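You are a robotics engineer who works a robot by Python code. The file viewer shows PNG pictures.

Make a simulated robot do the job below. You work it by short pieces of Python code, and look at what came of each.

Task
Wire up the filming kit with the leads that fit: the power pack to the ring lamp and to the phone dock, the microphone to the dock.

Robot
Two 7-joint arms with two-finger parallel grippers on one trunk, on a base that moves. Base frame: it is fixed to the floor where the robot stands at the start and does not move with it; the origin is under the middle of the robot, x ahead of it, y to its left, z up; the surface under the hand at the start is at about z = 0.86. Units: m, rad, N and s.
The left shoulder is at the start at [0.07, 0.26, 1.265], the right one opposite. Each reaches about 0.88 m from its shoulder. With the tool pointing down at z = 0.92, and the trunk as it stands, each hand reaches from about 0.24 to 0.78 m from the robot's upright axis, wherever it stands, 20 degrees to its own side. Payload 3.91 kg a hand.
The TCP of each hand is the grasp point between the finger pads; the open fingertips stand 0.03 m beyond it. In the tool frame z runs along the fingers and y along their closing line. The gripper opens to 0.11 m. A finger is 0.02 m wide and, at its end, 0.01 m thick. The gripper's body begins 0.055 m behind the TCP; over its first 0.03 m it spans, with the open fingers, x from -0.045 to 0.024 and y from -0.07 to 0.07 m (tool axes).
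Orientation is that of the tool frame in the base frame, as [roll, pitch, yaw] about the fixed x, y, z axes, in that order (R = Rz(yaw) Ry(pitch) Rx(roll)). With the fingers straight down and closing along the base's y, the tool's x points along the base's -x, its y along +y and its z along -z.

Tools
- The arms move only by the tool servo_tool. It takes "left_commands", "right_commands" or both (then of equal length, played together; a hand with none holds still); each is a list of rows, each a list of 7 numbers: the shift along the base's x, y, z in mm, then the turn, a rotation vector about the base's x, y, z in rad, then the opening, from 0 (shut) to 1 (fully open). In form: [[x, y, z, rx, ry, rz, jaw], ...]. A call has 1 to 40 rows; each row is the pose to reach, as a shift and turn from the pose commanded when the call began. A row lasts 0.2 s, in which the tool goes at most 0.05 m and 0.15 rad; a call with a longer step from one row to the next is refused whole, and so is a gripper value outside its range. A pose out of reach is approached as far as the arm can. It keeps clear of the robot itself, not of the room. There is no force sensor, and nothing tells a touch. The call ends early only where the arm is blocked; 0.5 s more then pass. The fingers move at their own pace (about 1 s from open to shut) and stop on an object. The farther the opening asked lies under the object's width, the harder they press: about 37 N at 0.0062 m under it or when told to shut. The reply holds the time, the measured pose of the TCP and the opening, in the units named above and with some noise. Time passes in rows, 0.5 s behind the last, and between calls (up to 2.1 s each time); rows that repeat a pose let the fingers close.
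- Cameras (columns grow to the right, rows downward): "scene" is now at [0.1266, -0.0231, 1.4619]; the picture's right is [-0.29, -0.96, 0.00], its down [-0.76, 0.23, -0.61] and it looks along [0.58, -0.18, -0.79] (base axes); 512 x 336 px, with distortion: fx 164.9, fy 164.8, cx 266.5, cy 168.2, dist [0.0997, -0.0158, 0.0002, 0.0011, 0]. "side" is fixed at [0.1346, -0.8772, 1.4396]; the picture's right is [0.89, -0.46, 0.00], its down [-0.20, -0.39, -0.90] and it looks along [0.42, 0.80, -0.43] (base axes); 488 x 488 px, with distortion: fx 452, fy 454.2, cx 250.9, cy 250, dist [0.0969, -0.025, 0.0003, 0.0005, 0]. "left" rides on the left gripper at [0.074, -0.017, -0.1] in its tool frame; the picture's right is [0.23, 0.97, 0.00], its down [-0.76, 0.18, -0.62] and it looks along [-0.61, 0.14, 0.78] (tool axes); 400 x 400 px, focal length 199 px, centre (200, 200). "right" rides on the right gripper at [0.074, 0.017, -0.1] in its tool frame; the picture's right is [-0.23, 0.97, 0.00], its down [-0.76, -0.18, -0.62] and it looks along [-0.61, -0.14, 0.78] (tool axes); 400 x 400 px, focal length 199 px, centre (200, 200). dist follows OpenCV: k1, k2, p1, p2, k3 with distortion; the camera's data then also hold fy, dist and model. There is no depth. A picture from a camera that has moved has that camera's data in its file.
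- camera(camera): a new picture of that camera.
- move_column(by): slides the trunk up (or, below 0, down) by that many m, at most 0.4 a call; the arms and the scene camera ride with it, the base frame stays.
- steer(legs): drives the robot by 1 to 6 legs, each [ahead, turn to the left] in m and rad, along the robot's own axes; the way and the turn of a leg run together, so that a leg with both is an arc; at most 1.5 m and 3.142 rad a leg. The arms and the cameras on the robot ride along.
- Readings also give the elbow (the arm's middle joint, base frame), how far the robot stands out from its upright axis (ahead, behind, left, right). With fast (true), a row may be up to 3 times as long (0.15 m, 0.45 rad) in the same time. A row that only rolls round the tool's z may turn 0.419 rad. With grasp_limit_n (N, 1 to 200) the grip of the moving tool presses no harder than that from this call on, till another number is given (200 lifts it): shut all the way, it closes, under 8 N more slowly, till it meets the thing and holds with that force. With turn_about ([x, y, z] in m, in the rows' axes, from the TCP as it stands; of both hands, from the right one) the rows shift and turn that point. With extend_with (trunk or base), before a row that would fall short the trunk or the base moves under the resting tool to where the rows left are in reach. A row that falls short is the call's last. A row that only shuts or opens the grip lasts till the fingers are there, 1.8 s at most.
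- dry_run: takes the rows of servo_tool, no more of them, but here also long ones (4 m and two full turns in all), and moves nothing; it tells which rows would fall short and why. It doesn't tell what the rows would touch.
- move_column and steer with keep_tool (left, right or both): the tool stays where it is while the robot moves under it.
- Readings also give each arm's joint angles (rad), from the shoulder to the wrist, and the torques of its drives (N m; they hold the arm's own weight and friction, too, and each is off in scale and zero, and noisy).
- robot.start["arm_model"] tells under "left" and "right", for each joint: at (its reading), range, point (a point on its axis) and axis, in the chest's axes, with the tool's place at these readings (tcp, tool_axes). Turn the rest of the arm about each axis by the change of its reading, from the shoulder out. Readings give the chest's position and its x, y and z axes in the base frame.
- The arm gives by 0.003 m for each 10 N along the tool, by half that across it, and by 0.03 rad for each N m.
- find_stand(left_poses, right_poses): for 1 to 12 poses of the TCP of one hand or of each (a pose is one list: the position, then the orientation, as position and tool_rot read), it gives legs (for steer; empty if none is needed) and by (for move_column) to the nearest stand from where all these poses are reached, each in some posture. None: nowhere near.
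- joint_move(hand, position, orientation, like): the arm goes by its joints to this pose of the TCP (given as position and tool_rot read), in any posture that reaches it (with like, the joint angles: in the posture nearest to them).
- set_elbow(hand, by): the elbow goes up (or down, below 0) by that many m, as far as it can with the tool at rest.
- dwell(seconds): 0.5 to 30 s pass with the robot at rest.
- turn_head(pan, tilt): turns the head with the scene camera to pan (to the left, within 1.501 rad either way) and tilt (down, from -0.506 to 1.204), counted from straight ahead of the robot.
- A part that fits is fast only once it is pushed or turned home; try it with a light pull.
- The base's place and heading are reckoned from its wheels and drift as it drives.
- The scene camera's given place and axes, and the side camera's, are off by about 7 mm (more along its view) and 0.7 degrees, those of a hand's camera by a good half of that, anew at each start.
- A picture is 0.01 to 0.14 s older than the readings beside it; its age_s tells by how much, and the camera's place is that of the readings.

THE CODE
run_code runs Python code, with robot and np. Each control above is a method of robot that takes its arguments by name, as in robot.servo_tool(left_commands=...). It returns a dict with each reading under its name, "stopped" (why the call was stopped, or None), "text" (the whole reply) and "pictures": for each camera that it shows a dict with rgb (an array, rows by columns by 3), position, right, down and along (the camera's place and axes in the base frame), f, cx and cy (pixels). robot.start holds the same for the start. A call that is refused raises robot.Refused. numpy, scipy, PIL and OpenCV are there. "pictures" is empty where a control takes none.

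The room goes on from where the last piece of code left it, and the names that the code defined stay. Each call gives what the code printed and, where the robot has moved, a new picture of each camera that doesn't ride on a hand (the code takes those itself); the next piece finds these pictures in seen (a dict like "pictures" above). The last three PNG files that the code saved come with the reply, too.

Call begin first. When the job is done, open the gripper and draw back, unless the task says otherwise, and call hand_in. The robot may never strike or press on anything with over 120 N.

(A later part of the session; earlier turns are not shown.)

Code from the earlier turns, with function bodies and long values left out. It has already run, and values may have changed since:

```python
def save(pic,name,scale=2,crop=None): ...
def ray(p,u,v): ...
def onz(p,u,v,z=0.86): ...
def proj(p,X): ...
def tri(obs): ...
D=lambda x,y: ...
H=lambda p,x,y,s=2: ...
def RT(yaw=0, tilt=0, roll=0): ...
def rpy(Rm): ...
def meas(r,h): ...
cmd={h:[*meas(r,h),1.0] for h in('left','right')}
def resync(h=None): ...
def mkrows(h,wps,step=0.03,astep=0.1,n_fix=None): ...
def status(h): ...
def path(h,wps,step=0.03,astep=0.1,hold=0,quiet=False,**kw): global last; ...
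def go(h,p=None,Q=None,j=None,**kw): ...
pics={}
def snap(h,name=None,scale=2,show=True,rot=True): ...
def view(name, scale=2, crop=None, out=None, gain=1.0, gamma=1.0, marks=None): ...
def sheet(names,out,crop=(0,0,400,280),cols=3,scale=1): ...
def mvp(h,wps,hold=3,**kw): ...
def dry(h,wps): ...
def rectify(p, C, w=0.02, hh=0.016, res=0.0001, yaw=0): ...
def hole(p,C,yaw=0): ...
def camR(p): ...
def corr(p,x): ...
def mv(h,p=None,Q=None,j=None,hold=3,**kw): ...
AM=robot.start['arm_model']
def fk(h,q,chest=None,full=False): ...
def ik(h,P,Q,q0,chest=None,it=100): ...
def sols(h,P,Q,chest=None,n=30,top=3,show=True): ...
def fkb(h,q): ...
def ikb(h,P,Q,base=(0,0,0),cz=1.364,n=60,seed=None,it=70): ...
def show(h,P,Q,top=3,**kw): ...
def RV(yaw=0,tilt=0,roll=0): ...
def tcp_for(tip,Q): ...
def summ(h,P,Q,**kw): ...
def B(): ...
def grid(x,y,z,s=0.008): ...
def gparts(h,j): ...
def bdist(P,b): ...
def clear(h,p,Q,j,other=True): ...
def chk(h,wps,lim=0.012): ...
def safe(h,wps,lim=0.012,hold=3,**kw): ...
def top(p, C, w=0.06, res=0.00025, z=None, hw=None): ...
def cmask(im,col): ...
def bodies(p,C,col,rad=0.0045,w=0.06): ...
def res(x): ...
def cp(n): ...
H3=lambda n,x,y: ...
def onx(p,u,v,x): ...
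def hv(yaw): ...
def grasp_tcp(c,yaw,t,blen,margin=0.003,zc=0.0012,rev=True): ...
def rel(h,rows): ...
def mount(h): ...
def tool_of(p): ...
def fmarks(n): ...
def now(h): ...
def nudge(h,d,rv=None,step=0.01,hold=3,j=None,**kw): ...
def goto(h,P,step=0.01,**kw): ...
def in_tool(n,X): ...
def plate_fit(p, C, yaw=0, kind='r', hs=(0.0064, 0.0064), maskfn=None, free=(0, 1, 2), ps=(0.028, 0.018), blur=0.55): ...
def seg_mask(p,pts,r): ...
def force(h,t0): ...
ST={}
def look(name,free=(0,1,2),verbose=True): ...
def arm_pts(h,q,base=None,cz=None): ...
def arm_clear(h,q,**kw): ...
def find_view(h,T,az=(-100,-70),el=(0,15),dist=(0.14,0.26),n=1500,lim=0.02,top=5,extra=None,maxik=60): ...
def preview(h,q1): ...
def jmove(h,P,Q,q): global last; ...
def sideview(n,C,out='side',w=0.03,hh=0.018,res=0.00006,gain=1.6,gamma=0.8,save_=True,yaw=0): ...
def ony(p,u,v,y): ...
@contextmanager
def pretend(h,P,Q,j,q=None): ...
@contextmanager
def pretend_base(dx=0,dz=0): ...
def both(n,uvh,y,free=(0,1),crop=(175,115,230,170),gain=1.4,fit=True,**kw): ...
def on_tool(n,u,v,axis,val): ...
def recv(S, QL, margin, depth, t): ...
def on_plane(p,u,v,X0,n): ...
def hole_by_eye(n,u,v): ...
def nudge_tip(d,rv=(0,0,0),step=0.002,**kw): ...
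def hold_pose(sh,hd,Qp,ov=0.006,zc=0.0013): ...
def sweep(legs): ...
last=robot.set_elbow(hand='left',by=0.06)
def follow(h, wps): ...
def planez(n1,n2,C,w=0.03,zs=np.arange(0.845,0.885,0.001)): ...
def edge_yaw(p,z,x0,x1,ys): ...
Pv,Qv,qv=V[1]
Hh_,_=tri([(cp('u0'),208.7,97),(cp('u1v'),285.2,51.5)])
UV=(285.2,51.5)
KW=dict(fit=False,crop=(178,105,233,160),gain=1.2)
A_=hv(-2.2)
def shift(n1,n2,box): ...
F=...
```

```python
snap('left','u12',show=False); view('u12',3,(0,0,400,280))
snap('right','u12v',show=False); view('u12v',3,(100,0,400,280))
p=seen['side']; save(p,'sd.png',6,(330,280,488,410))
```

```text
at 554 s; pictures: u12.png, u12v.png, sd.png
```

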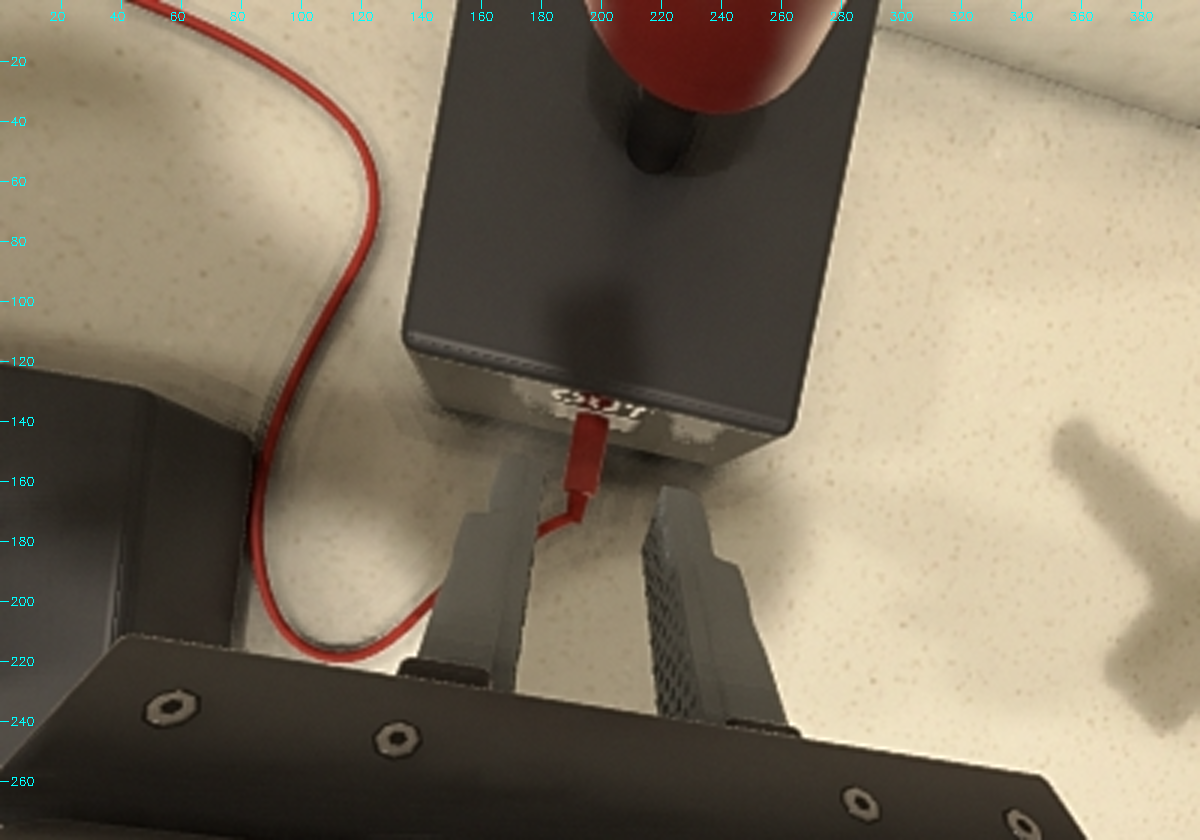

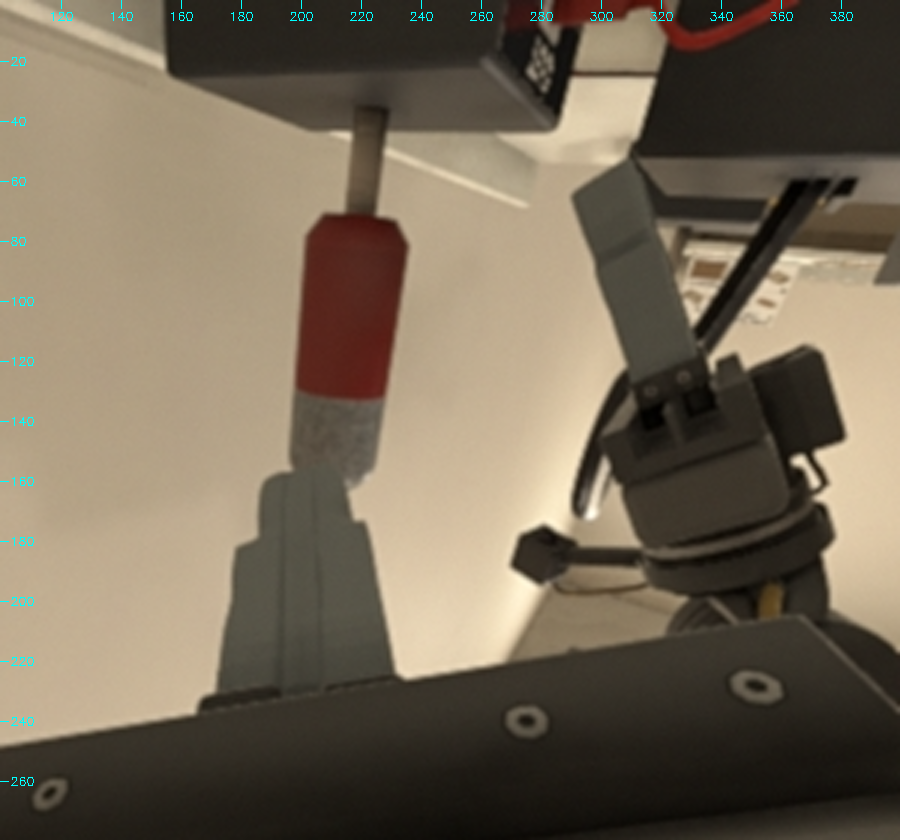

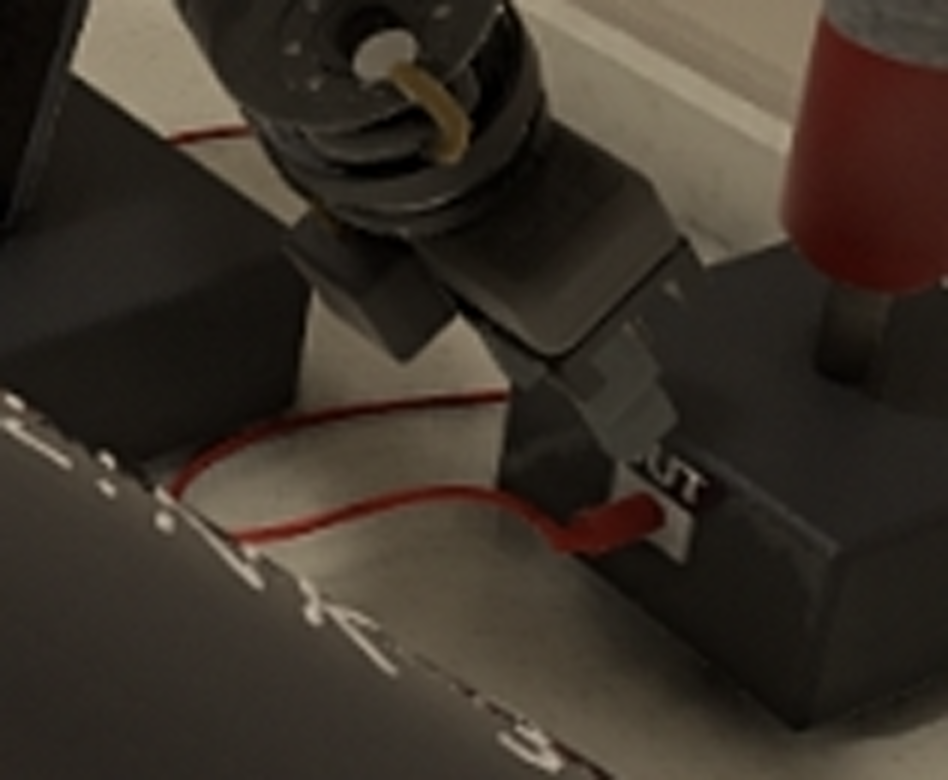

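```python
wps=[([0.655,-0.44,1.08],RV(-5,30)),([0.66,-0.38,1.17],RV(-25,15)),([0.76,-0.22,1.16],RV(-70,5,4))]
follow('left',wps); safe('left',wps,step=0.02); print(arm_clear('left',last['left_joint angles']))
snap('left','w0',show=False); view('w0',3,(0,0,400,280))
for b in bodies(cp('w0'),np.array([0.78,-0.19,0.865]),'r',rad=0.004,w=0.09): print(b)
```

```text
q [ 1.84  0.67 -1.81  1.68 -1.4   0.13 -1.49] margin 0.06 elbow [0.629 0.006 1.438] worst 0.114 ring
clear mm: [(55.7, 'cam/mic'), (59.3, 'fing/mic'), (61.9, 'fing/micb')]
dry: every row is in reach
left p=[ 0.7637 -0.2218  1.1587] err_mm=[ 3.7 -1.8 -1.3] rot_err=[0.004 0.003 0.001] gap=0.0277 q=[2.044, 0.583, -2.196, 1.693, -1.101, 0.265, -1.419] elbow=[0.6142, -0.0143, 1.494]
(np.float64(0.14395029494728268), 'wall')
{'c': array([ 0.7346, -0.1704,  0.865 ]), 'ang': np.float64(110.61010258122761), 'size': array([12.4607, 25.1186]), 'uv': array([204.0097, 142.5369])}
at 559 s; pictures: scene, side, w0.png
```

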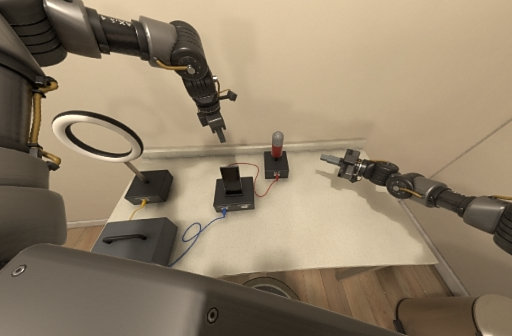

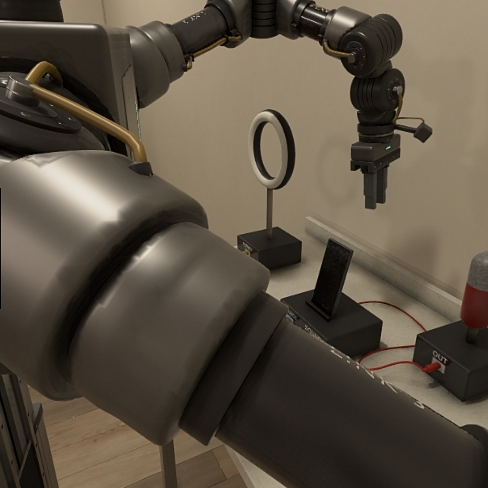

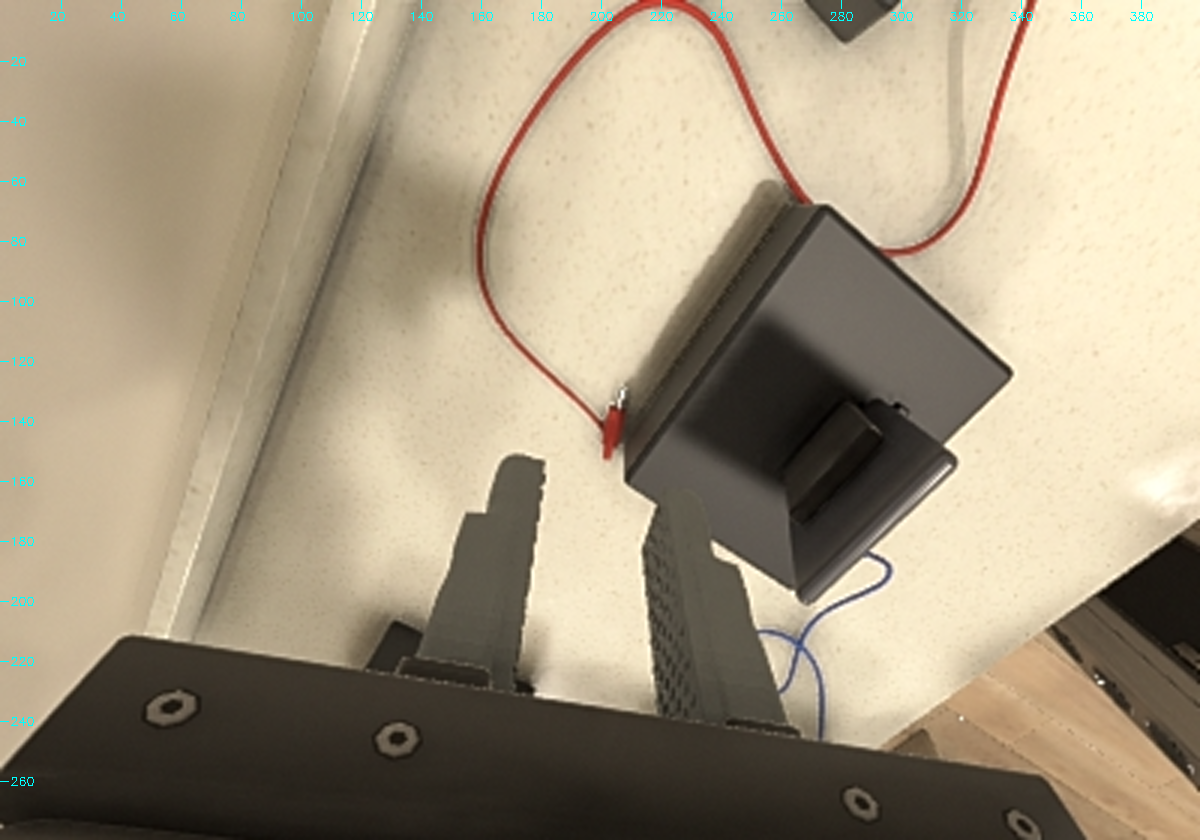

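```python
p=cp('w0')
for u,v in [(202,152),(200,140),(190,132),(180,122),(170,112),(162,98),(159.5,80),(165,56),(180,33),(200,9)]: print((u,v),onz(p,u,v,0.861))
for c,yaw,t,r in [((0.80,-0.18),-20,0,0),((0.80,-0.18),-20,5,0),((0.81,-0.185),-20,0,-4)]:
    Q=RV(yaw,t,r); P=tcp_for([*c,0.861],Q); print(c,yaw,t,r,[(round(a,3),b,c_) for a,b,c_ in clear('left',P,Q,0.25)[1:5]]); follow('left',[(P+[0,0,0.25],Q),(P,Q)])
```

```text
(202, 152) [ 0.7264 -0.1502  0.861 ]
(200, 140) [ 0.7437 -0.1691  0.861 ]
(190, 132) [ 0.7692 -0.1714  0.861 ]
(180, 122) [ 0.7956 -0.1769  0.861 ]
(170, 112) [ 0.8208 -0.1821  0.861 ]
(162, 98) [ 0.8447 -0.1951  0.861 ]
(159.5, 80) [ 0.8615 -0.2183  0.861 ]
(165, 56) [ 0.8692 -0.2545  0.861 ]
(180, 33) [ 0.8627 -0.294   0.861 ]
(200, 9) [ 0.8511 -0.3347  0.861 ]
(0.8, -0.18) -20 0 0 [(np.float64(0.024), 'body', 'dock'), (np.float64(0.039), 'cam', 'wall'), (np.float64(0.052), 'back', 'dock'), (np.float64(0.053), 'back', 'phone')]
q [ 1.45  0.47 -2.24  1.1  -0.87  0.2  -0.87] margin 0.33 elbow [ 0.646 -0.064  1.298] worst 0.034 ring
(0.8, -0.18) -20 5 0 [(np.float64(0.017), 'body', 'dock'), (np.float64(0.04), 'back', 'phone'), (np.float64(0.045), 'body', 'phone'), (np.float64(0.046), 'back', 'dock')]
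q [ 1.46  0.53 -2.22  1.23 -0.8   0.07 -0.83] margin 0.34 elbow [ 0.644 -0.041  1.302] worst 0.02 ring
(0.81, -0.185) -20 0 -4 [(np.float64(0.026), 'cam', 'wall'), (np.float64(0.036), 'body', 'dock'), (np.float64(0.06), 'back', 'dock'), (np.float64(0.065), 'back', 'phone')]
q [ 1.43  0.47 -2.22  1.02 -0.84  0.29 -0.93] margin 0.35 elbow [ 0.645 -0.065  1.292] worst 0.032 ring
at 559 s; pictures: none, as the robot has not moved
```

```python
QL=RV(-14,-2,0); PL=tcp_for([0.798,-0.177,0.861],QL)
wps=[(PL+[0,0,0.25],QL,0.25),(PL+[0,0,0.04],QL)]
follow('left',wps); safe('left',wps,step=0.015); print(arm_clear('left',last['left_joint angles']))
snap('left','w1',show=False); view('w1',3,(0,0,400,280),marks=proj(cp('w1'),[[0.798,-0.177,0.861]]))
```

```text
q [ 1.53  0.49 -2.22  1.16 -0.96  0.24 -0.77] margin 0.35 elbow [ 0.649 -0.056  1.326] worst 0.039 ring
clear mm: [(36.8, 'cam/wall'), (41.7, 'fing/table'), (59.6, 'back/phone')]
dry: every row is in reach
left p=[ 0.7998 -0.1767  0.9308] err_mm=[ 0.8  0.6 -0.2] rot_err=[-0.001  0.002 -0.005] gap=0.0277 q=[1.508, 0.487, -2.19, 1.124, -0.979, 0.241, -0.808] elbow=[0.6453, -0.0587, 1.3207]
(np.float64(0.038570626431337796), 'ring')
at 564 s; pictures: scene, side, w1.png
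```

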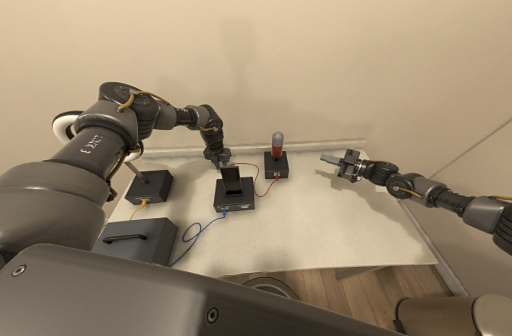

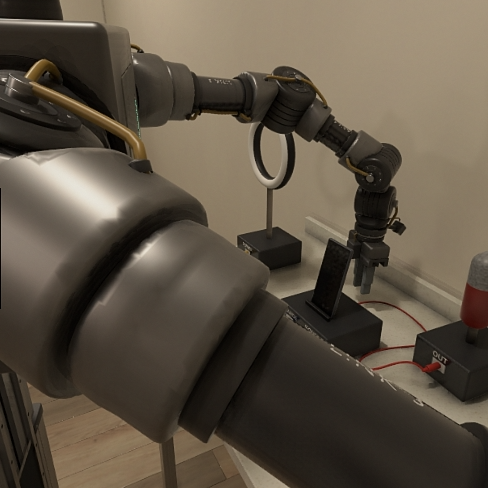

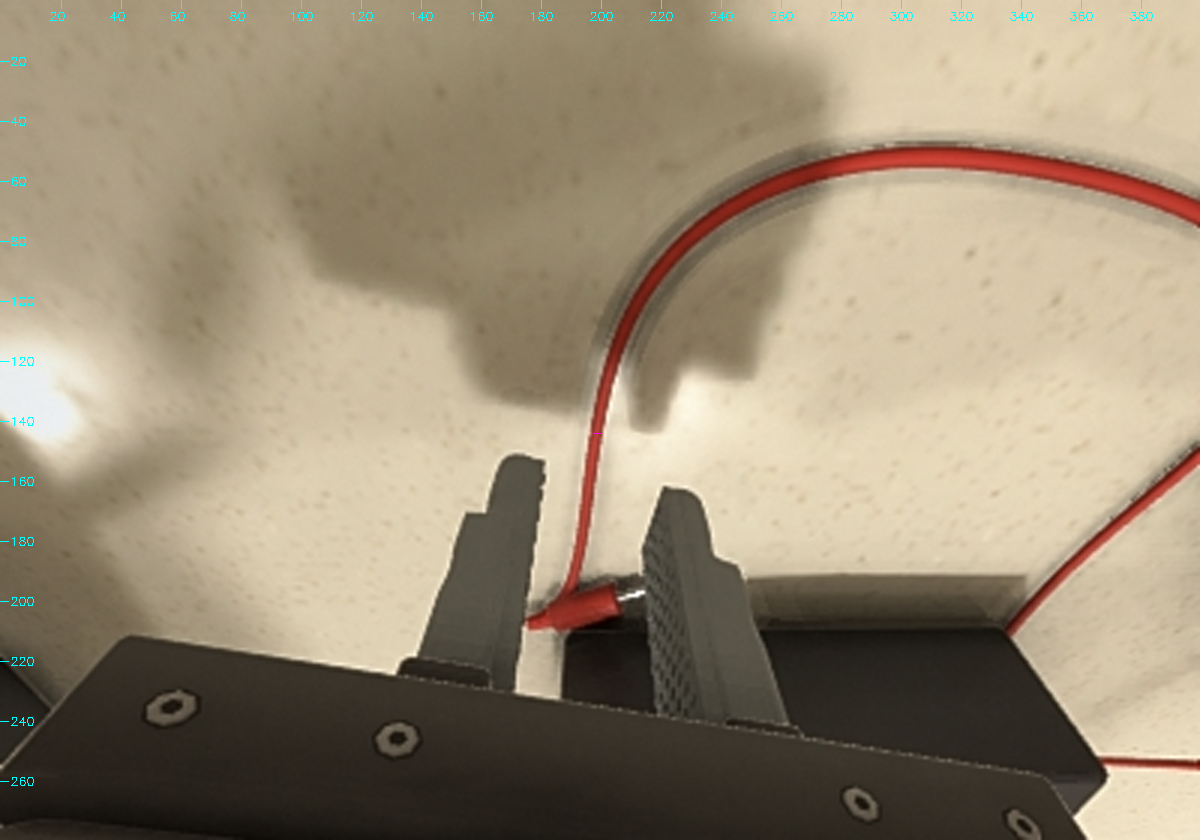

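```python
print(onz(cp('w1'),198,142,0.861))
goto('left',np.array([PL[0],PL[1]+0.002,0.897]),step=0.008); t0=np.array(last['left_joint torques'])
print(clear('left',cmd['left'][0]-[0,0,0.008],QL,0.25)[:4])
for k in range(9):
    nudge('left',[0,0,-0.0012],step=0.002); F=force('left',t0); P,Q=now('left'); print(P.round(4),cmd['left'][0][2].round(4),F.round(1))
    if F[2]<-2.6: break
snap('left','w2',show=False); view('w2',6,(130,90,290,220),marks=fmarks('w2'))
```

```text
[ 0.8001 -0.1764  0.861 ]
at [ 0.7995 -0.1755  0.8973] err mm [ 0.5 -0.2  0.3] tq [24.16, 1.21, 5.07, -1.16, -0.26, -0.05, -0.02]
[(np.float64(0.00012934059477320847), 'fing', 'table'), (np.float64(0.02930790666881354), 'body', 'dock'), (np.float64(0.035646864927942), 'cam', 'wall'), (np.float64(0.054208833141900205), 'back', 'dock')]
[ 0.8006 -0.1757  0.8958] 0.8963 [ 0.3 -0.3 -0.6]
[ 0.8015 -0.1752  0.894 ] 0.8951 [ 0.4 -0.2 -0.9]
[ 0.801  -0.1765  0.8934] 0.8939 [ 0.4 -0.2 -0.8]
[ 0.8017 -0.1759  0.8936] 0.8927 [ 0.5 -0.4 -1. ]
[ 0.8004 -0.1748  0.8909] 0.8915 [ 0.3 -0.3 -0.7]
[ 0.8005 -0.175   0.8906] 0.8903 [-0.1 -0.2 -3.1]
at 572 s; pictures: scene, side, w2.png
```

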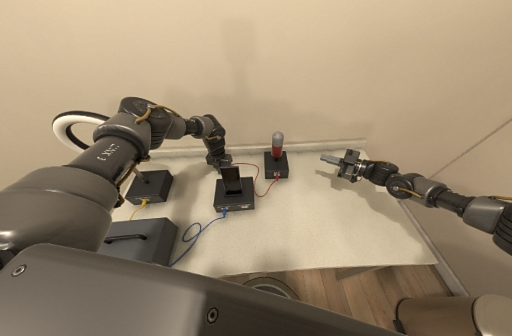

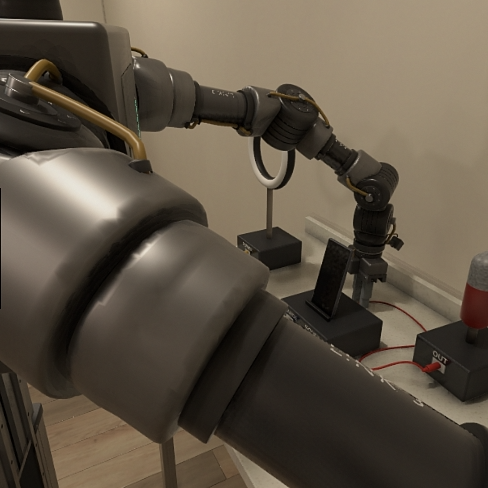

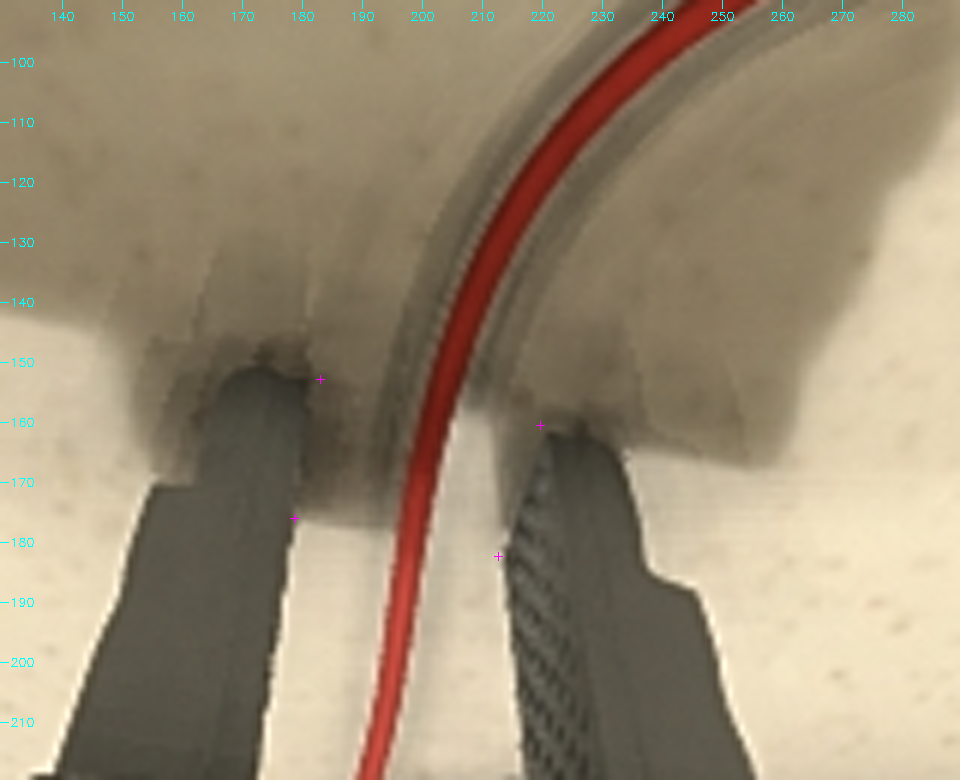

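```python
nudge('left',[0,0,0.0007],step=0.002)
go('left',None,None,0.0,hold=3,quiet=True,grasp_limit_n=15); print(last['left_finger_gap'],force('left',t0).round(1))
nudge('left',[0.003,0,0.008],step=0.004); print(last['left_finger_gap'])
snap('left','w3',show=False); view('w3',4,(80,60,330,260))
```

```text
0.0033 [ 0.3 -0.4 -1. ]
0.0033
at 576 s; pictures: scene, side, w3.png
```

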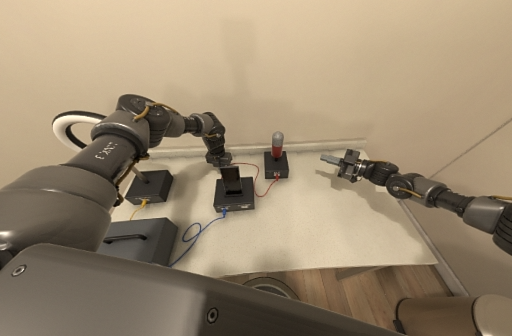

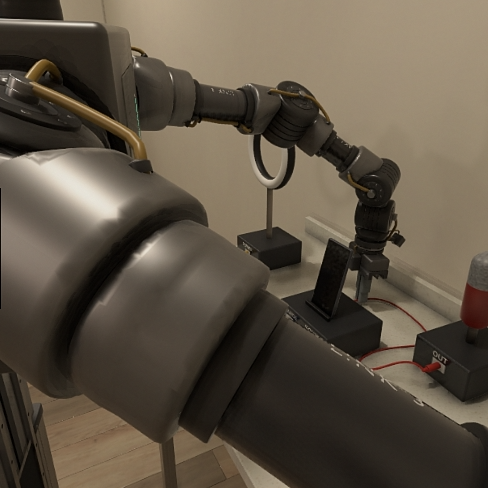

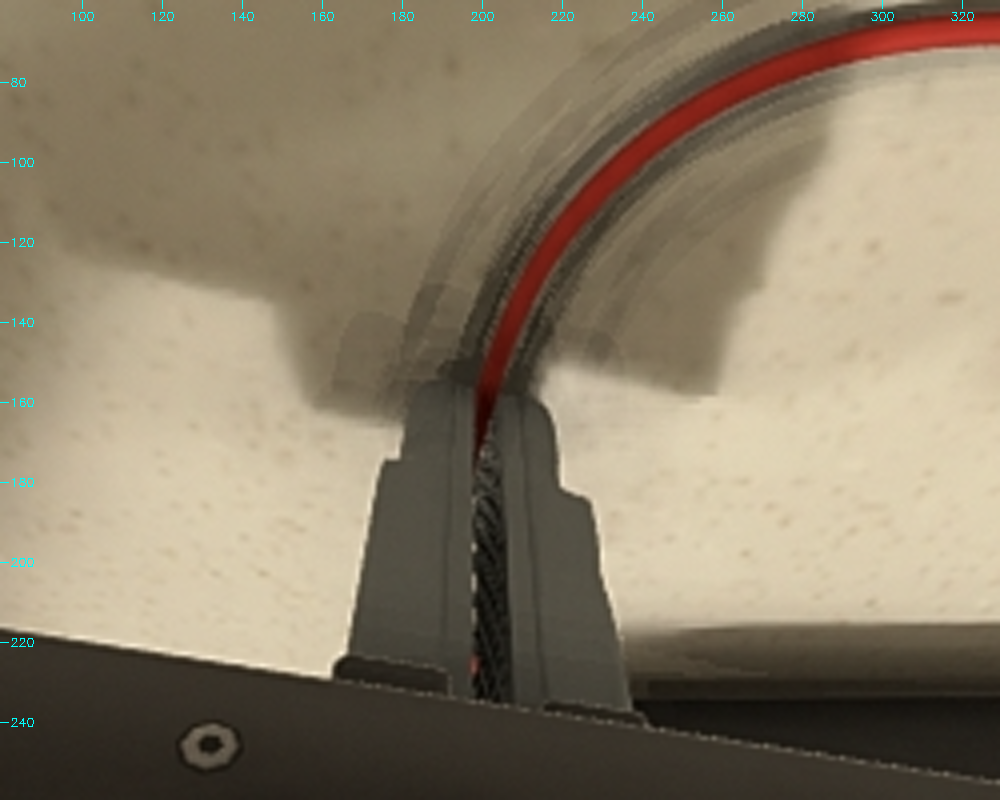

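```python
print(AM['left']['range'])
wps=[([0.812,-0.18,0.93],RV(-30,0,0)),([0.82,-0.20,1.0],RV(-60,0,3)),([0.81,-0.25,1.10],RV(-90,0,6))]
follow('left',wps); safe('left',wps,lim=0.005,step=0.01,astep=0.07); print(arm_clear('left',last['left_joint angles']))
snap('left','w4',show=False); view('w4',3,(0,0,400,280))
p=robot.camera(camera='side')['pictures']['side']; save(p,'sd.png',5,(300,160,488,400))
```

```text
[[-1.15192, 2.96706], [-0.40143, 2.56563], [-2.56563, 2.56563], [0.03491, 2.51327], [-1.46608, 1.46608], [-2.00713, 2.00713], [-3.00197, 3.00197]]
q [ 1.95  0.38 -2.38  1.45 -0.92  0.32 -1.78] margin 0.18 elbow [ 0.637 -0.089  1.471] worst 0.038 ring
clear mm: [(20.1, 'fing/table'), (29.0, 'cam/wall'), (45.0, 'body/dock')]
dry: every row is in reach
left p=[ 0.8129 -0.2483  1.0997] err_mm=[ 2.9  1.7 -0.3] rot_err=[ 0.001 -0.002  0.001] gap=0.0033 q=[1.854, 0.436, -2.171, 1.386, -1.108, 0.236, -1.89] elbow=[0.6401, -0.0741, 1.4418]
(np.float64(0.09824632578764564), 'wall')
at 582 s; pictures: scene, side, w4.png, sd.png
```

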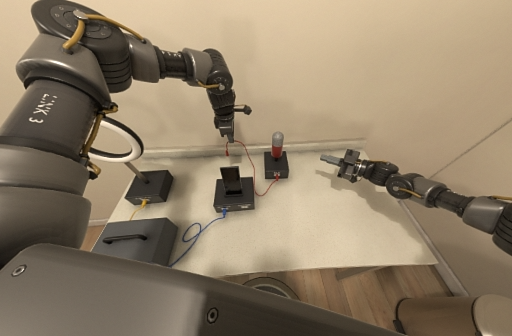

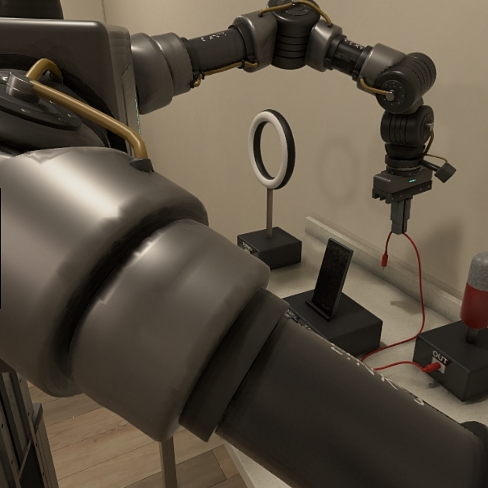

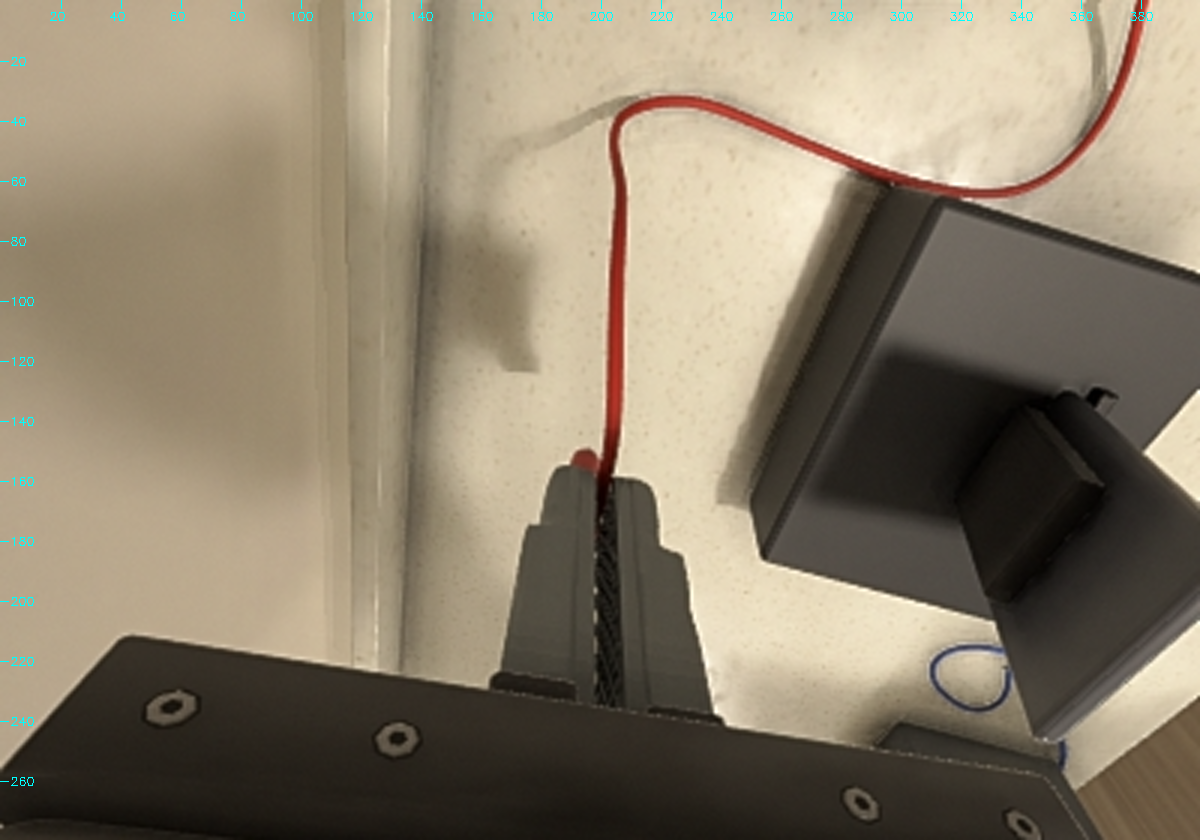

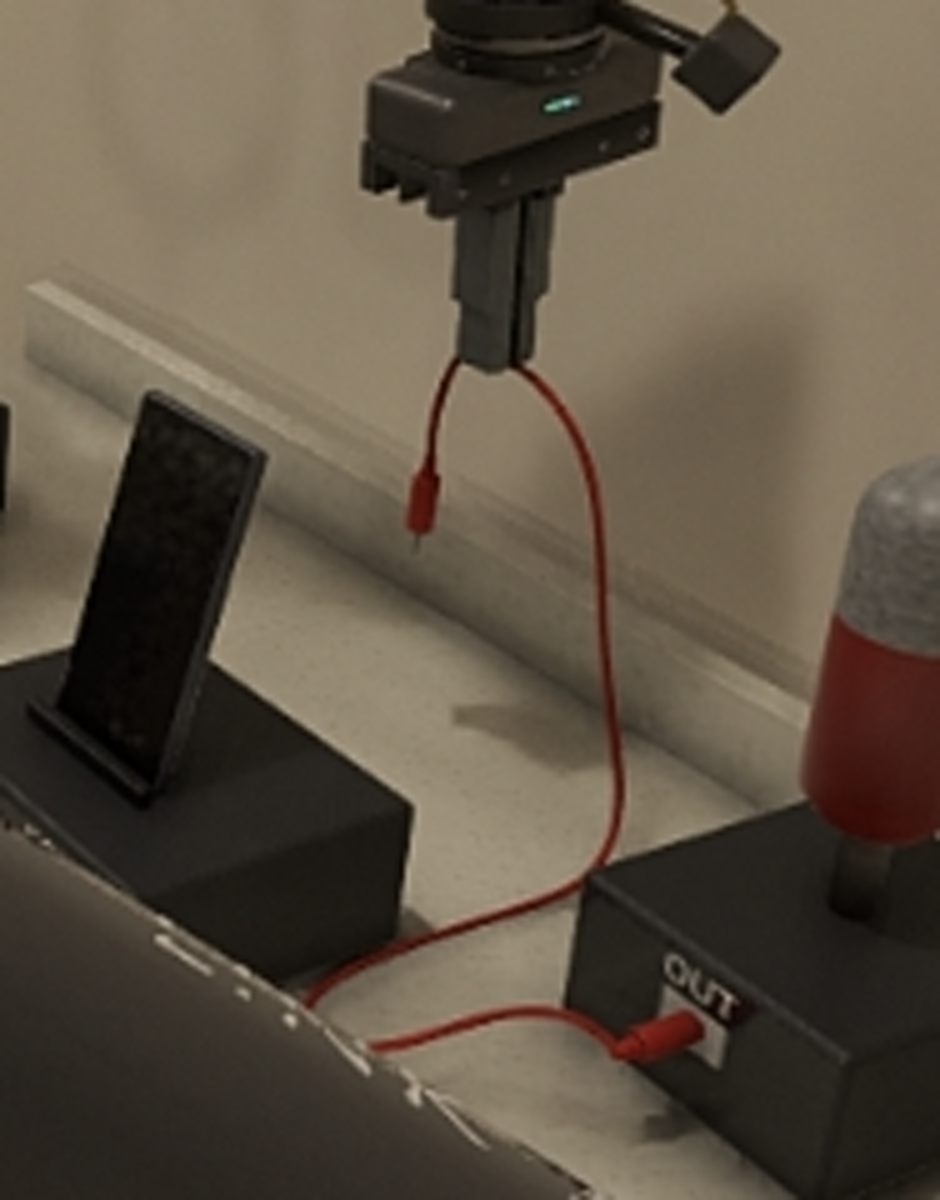

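```python
wps=[([0.795,-0.29,1.18],RV(-95,0,6)),([0.74,-0.37,1.19],RV(-100,0,6)),([0.63,-0.44,1.18],RV(-105,0,4)),([0.59,-0.50,1.08],RV(-110,0,0))]
follow('left',wps)
safe('right',[([0.62,-0.78,1.08],Qv)])
safe('left',wps,step=0.012,astep=0.07,hold=6); print(arm_clear('left',last['left_joint angles']))
snap('left','w5',show=False); view('w5',3,(0,0,400,280))
p=robot.camera(camera='scene')['pictures']['scene']; save(p,'sc.png',5,(190,110,380,270))
```

```text
q [ 1.79 -0.11 -1.98  1.55 -1.15  0.23 -1.54] margin 0.30 elbow [ 0.604 -0.278  1.432] worst 0.104 wall
clear mm: [(85.7, 'cam/table'), (144.9, 'back/table'), (151.8, 'body/table')]
dry: every row is in reach
right p=[ 0.6219 -0.7795  1.0801] err_mm=[1.9 0.5 0.1] rot_err=[-0.     0.002  0.001] gap=0.0 q=[1.134, 0.958, -1.707, 1.358, 0.182, 0.833, 0.895] elbow=[0.2431, -0.9469, 1.2581]
clear mm: [(72.3, 'fing/mic'), (83.4, 'body/wall'), (91.4, 'back/wall')]
dry: every row is in reach
left p=[ 0.5911 -0.5007  1.0782] err_mm=[ 1.1 -0.7 -1.8] rot_err=[-0.004  0.001  0.005] gap=0.0033 q=[1.803, -0.105, -1.997, 1.543, -1.124, 0.241, -1.538] elbow=[0.5983, -0.2767, 1.4362]
(np.float64(0.17788746256304191), 'mic')
at 593 s; pictures: scene, side, w5.png, sc.png
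```

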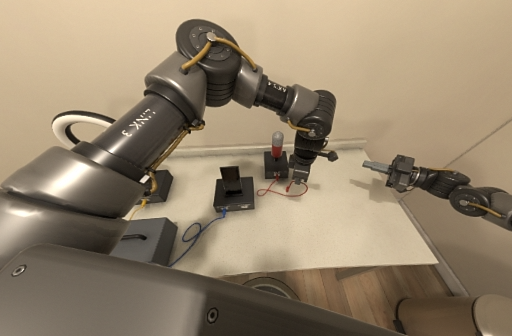

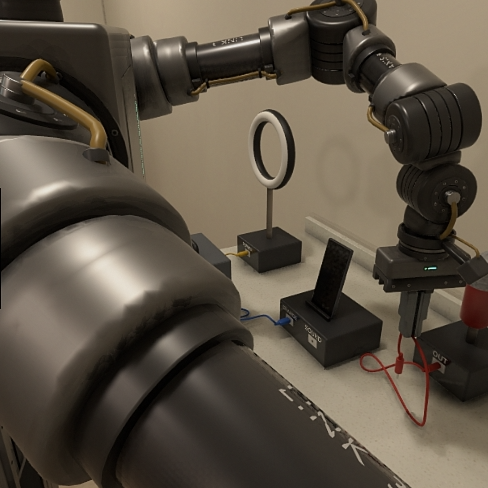

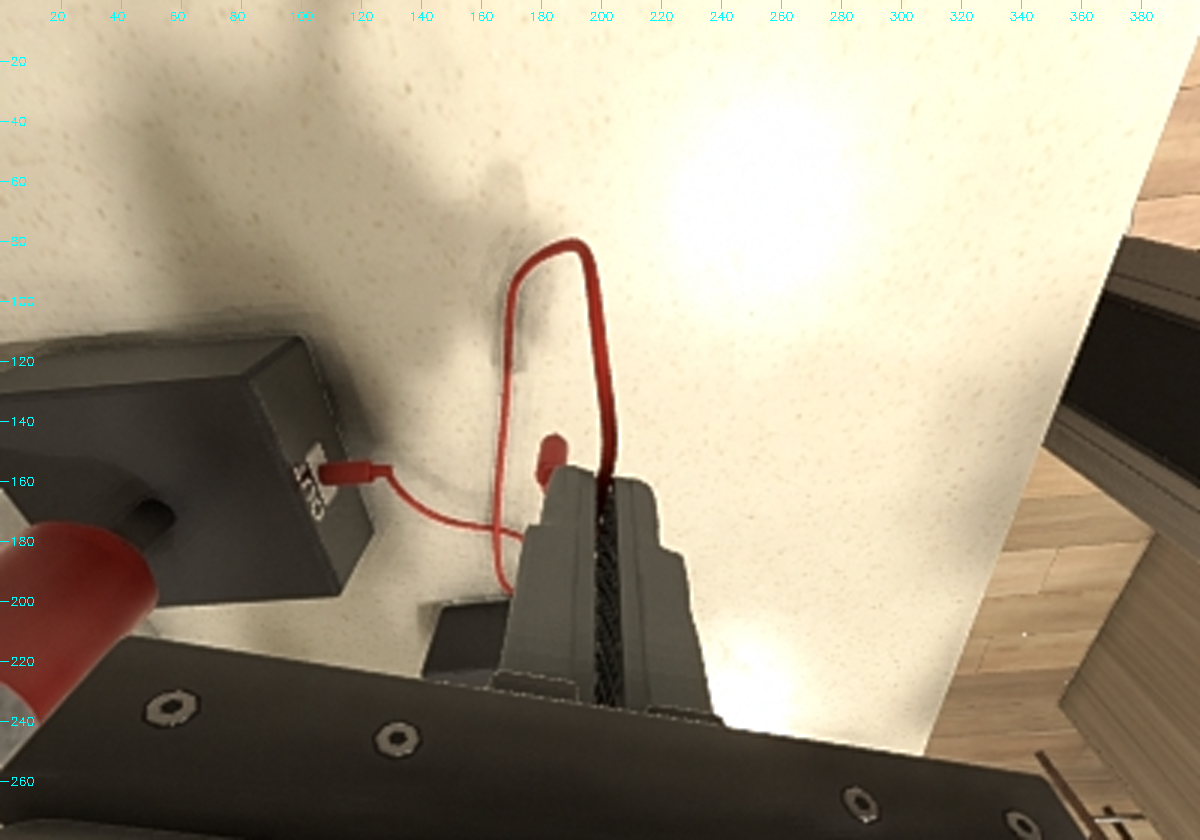

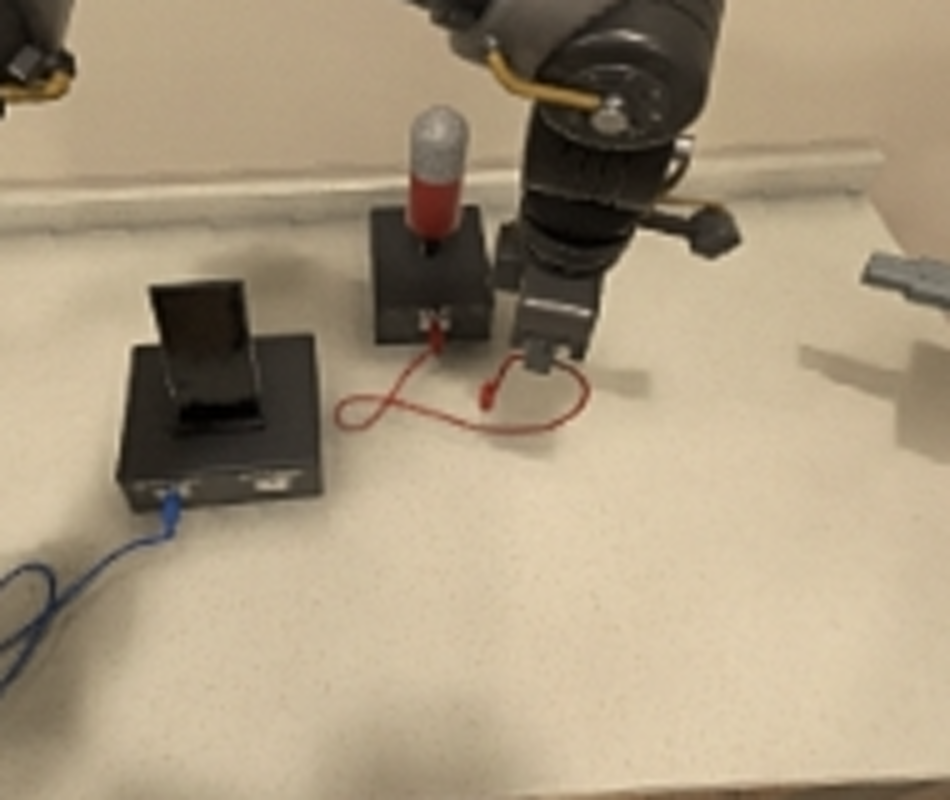

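```python
wps=[([0.575,-0.535,1.01],RV(-135,0,0)),([0.545,-0.52,0.965],RV(-150,0,0)),([0.505,-0.495,0.92],RV(-160,0,0)),([0.475,-0.475,0.90],RV(-165,0,0))]
follow('left',wps); safe('left',wps,lim=0.008,step=0.008,astep=0.07,hold=3); print(arm_clear('left',last['left_joint angles']))
p=robot.camera(camera='scene')['pictures']['scene']; p['cam']='scene'; pics['sc']=p; view('sc',5,(190,130,380,280))
```

```text
q [ 1.53 -0.29 -2.32  1.66 -0.84 -0.1  -2.22] margin 0.11 elbow [ 0.574 -0.334  1.325] worst 0.16 mic
clear mm: [(11.0, 'fing/table'), (96.0, 'body/table'), (99.4, 'body/mic')]
dry: every row is in reach
left p=[ 0.4777 -0.4755  0.9004] err_mm=[ 2.7 -0.5  0.4] rot_err=[-0.    -0.002  0.002] gap=0.0033 q=[1.401, -0.19, -2.112, 1.62, -1.072, -0.192, -2.344] elbow=[0.5835, -0.3037, 1.2818]
(np.float64(0.15129541246896064), 'phone')
at 600 s; pictures: scene, side, sc.png
```

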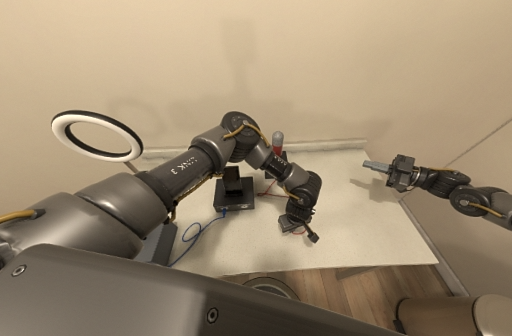

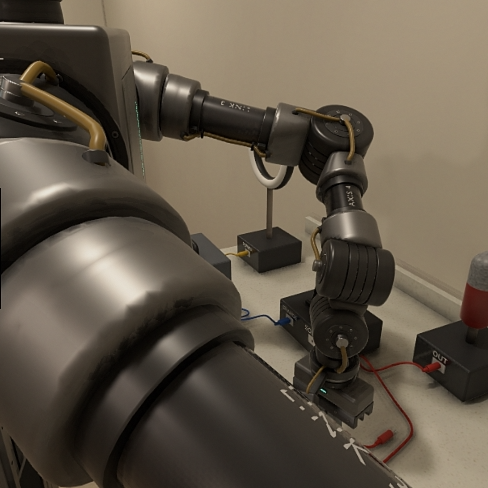

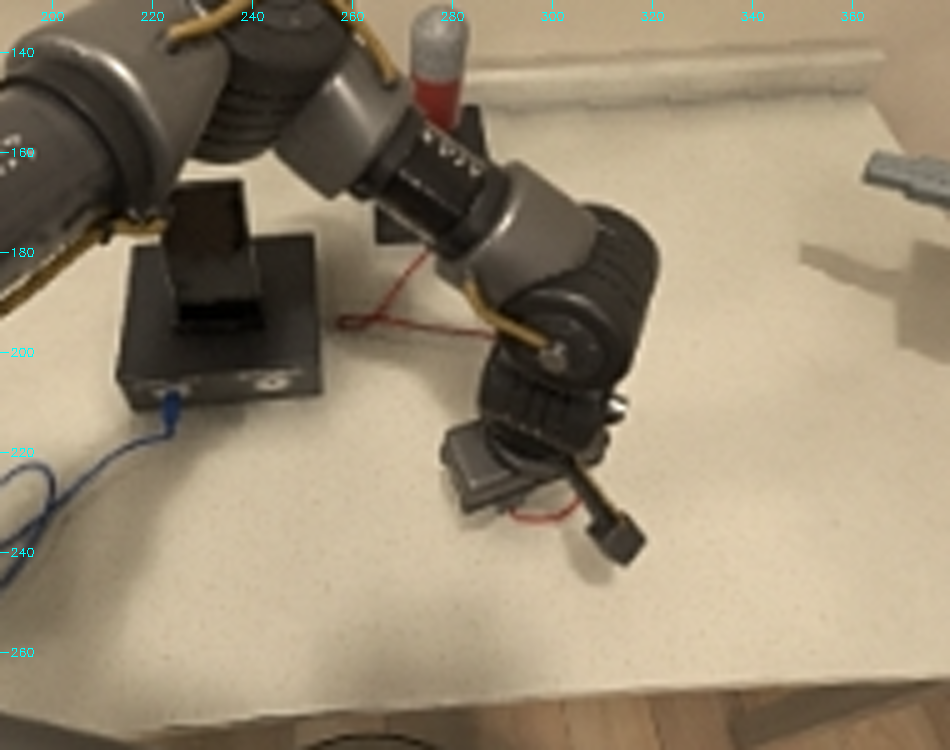

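```python
nudge('left',[0,0,-0.006],step=0.003)
go('left',None,None,0.25,hold=3,quiet=True,grasp_limit_n=200)
nudge('left',[0,0,0.06],step=0.012)
wps=[([0.50,-0.48,1.0],RV(-90,5,0)),([0.54,-0.48,0.99],RV(-15,20,0))]
follow('left',wps); safe('left',wps,step=0.02,astep=0.13)
snap('left','w6',show=False); view('w6',3,(0,0,400,280))
b=bodies(cp('w6'),np.array([0.56,-0.48,0.865]),'r',rad=0.004,w=0.07); print(b)
```

```text
q [ 1.43 -0.13 -1.84  1.79 -1.5  -0.51  0.43] margin -0.03 elbow [ 0.601 -0.287  1.299] worst 0.179 phone
clear mm: [(68.1, 'fing/table'), (131.0, 'body/phone'), (134.7, 'back/phone')]
dry: every row is in reach
left p=[ 0.5429 -0.4816  0.9893] err_mm=[ 2.9 -1.6 -0.7] rot_err=[-0.     0.001  0.001] gap=0.0272 q=[1.566, -0.173, -2.021, 1.803, -1.285, -0.422, 0.459] elbow=[0.5962, -0.3027, 1.3445]
[{'c': array([ 0.5625, -0.5132,  0.865 ]), 'ang': np.float64(5.080752832887072), 'size': array([11.3575, 28.1783]), 'uv': array([216.4201, 143.981 ])}]
at 611 s; pictures: scene, side, w6.png
```

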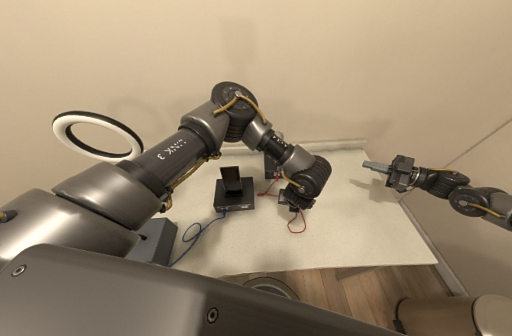

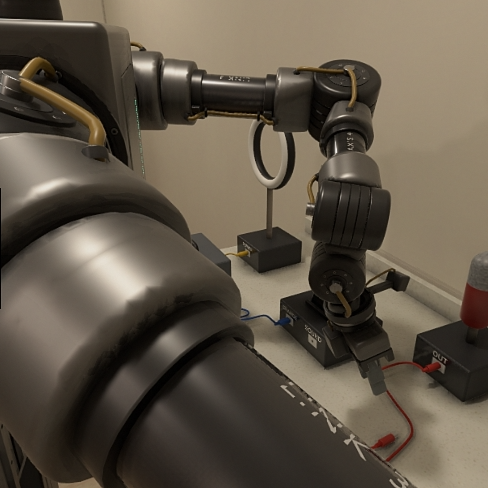

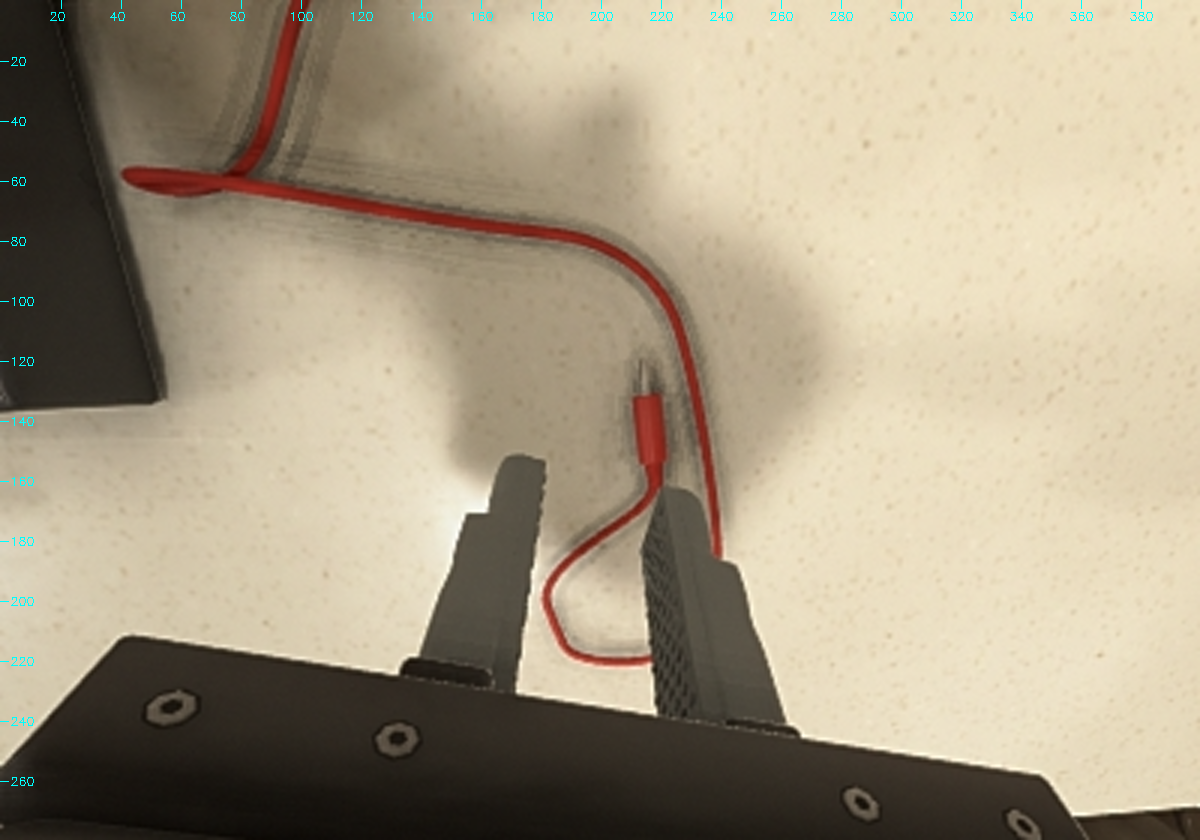

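```python
c=b[0]['c']; yaw=4
P,Q=grasp_tcp(c,yaw,30,0.026,zc=0.005)
Qd=RV(-0.7,30); Pd=np.array([0.578,-0.293,0.899])-Qd@np.array([0.024,0,0.043])
wps=[(P+[0,0,0.03],Q,0.19),(P,Q),(P+[0,0,0.05],Q),([0.50,-0.42,0.94],Qd),(Pd-[0.03,0,0],Qd),(Pd+[0.014,0,0],Qd)]
follow('left',wps[:2]); follow('left',wps); chk('left',wps); ok=dry('left',wps)
if ok:
    safe('left',wps[:1],step=0.015)
    snap('left','w7',show=False); view('w7',6,(130,80,290,220),marks=fmarks('w7'))
    b=bodies(cp('w7'),c,'r',rad=0.004); print(b)
```

```text
q [ 1.33 -0.42 -2.22  1.33 -1.32 -0.52  0.7 ] margin -0.02 elbow [ 0.528 -0.368  1.261] worst 0.135 table
q [ 1.41 -0.04 -2.38  2.15 -1.51 -0.85  1.18] margin -0.05 elbow [ 0.615 -0.249  1.277] worst 0.094 phone
clear mm: [(4.4, 'fing/dock'), (5.0, 'fing/table'), (6.9, 'cam/phone')]
dry: every row is in reach
clear mm: [(35.0, 'fing/table'), (91.1, 'body/table'), (115.6, 'back/table')]
dry: every row is in reach
left p=[ 0.5505 -0.5144  0.9251] err_mm=[ 1.6 -0.3  0.1] rot_err=[ 0.004  0.006 -0.002] gap=0.0213 q=[1.388, -0.4, -2.152, 1.4, -1.379, -0.492, 0.719] elbow=[0.5338, -0.3614, 1.2821]
[{'c': array([ 0.5614, -0.5129,  0.865 ]), 'ang': np.float64(4.258880282044544), 'size': array([11.1949, 28.4195]), 'uv': array([192.602 , 170.9491])}]
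at 613 s; pictures: scene, side, w7.png
```

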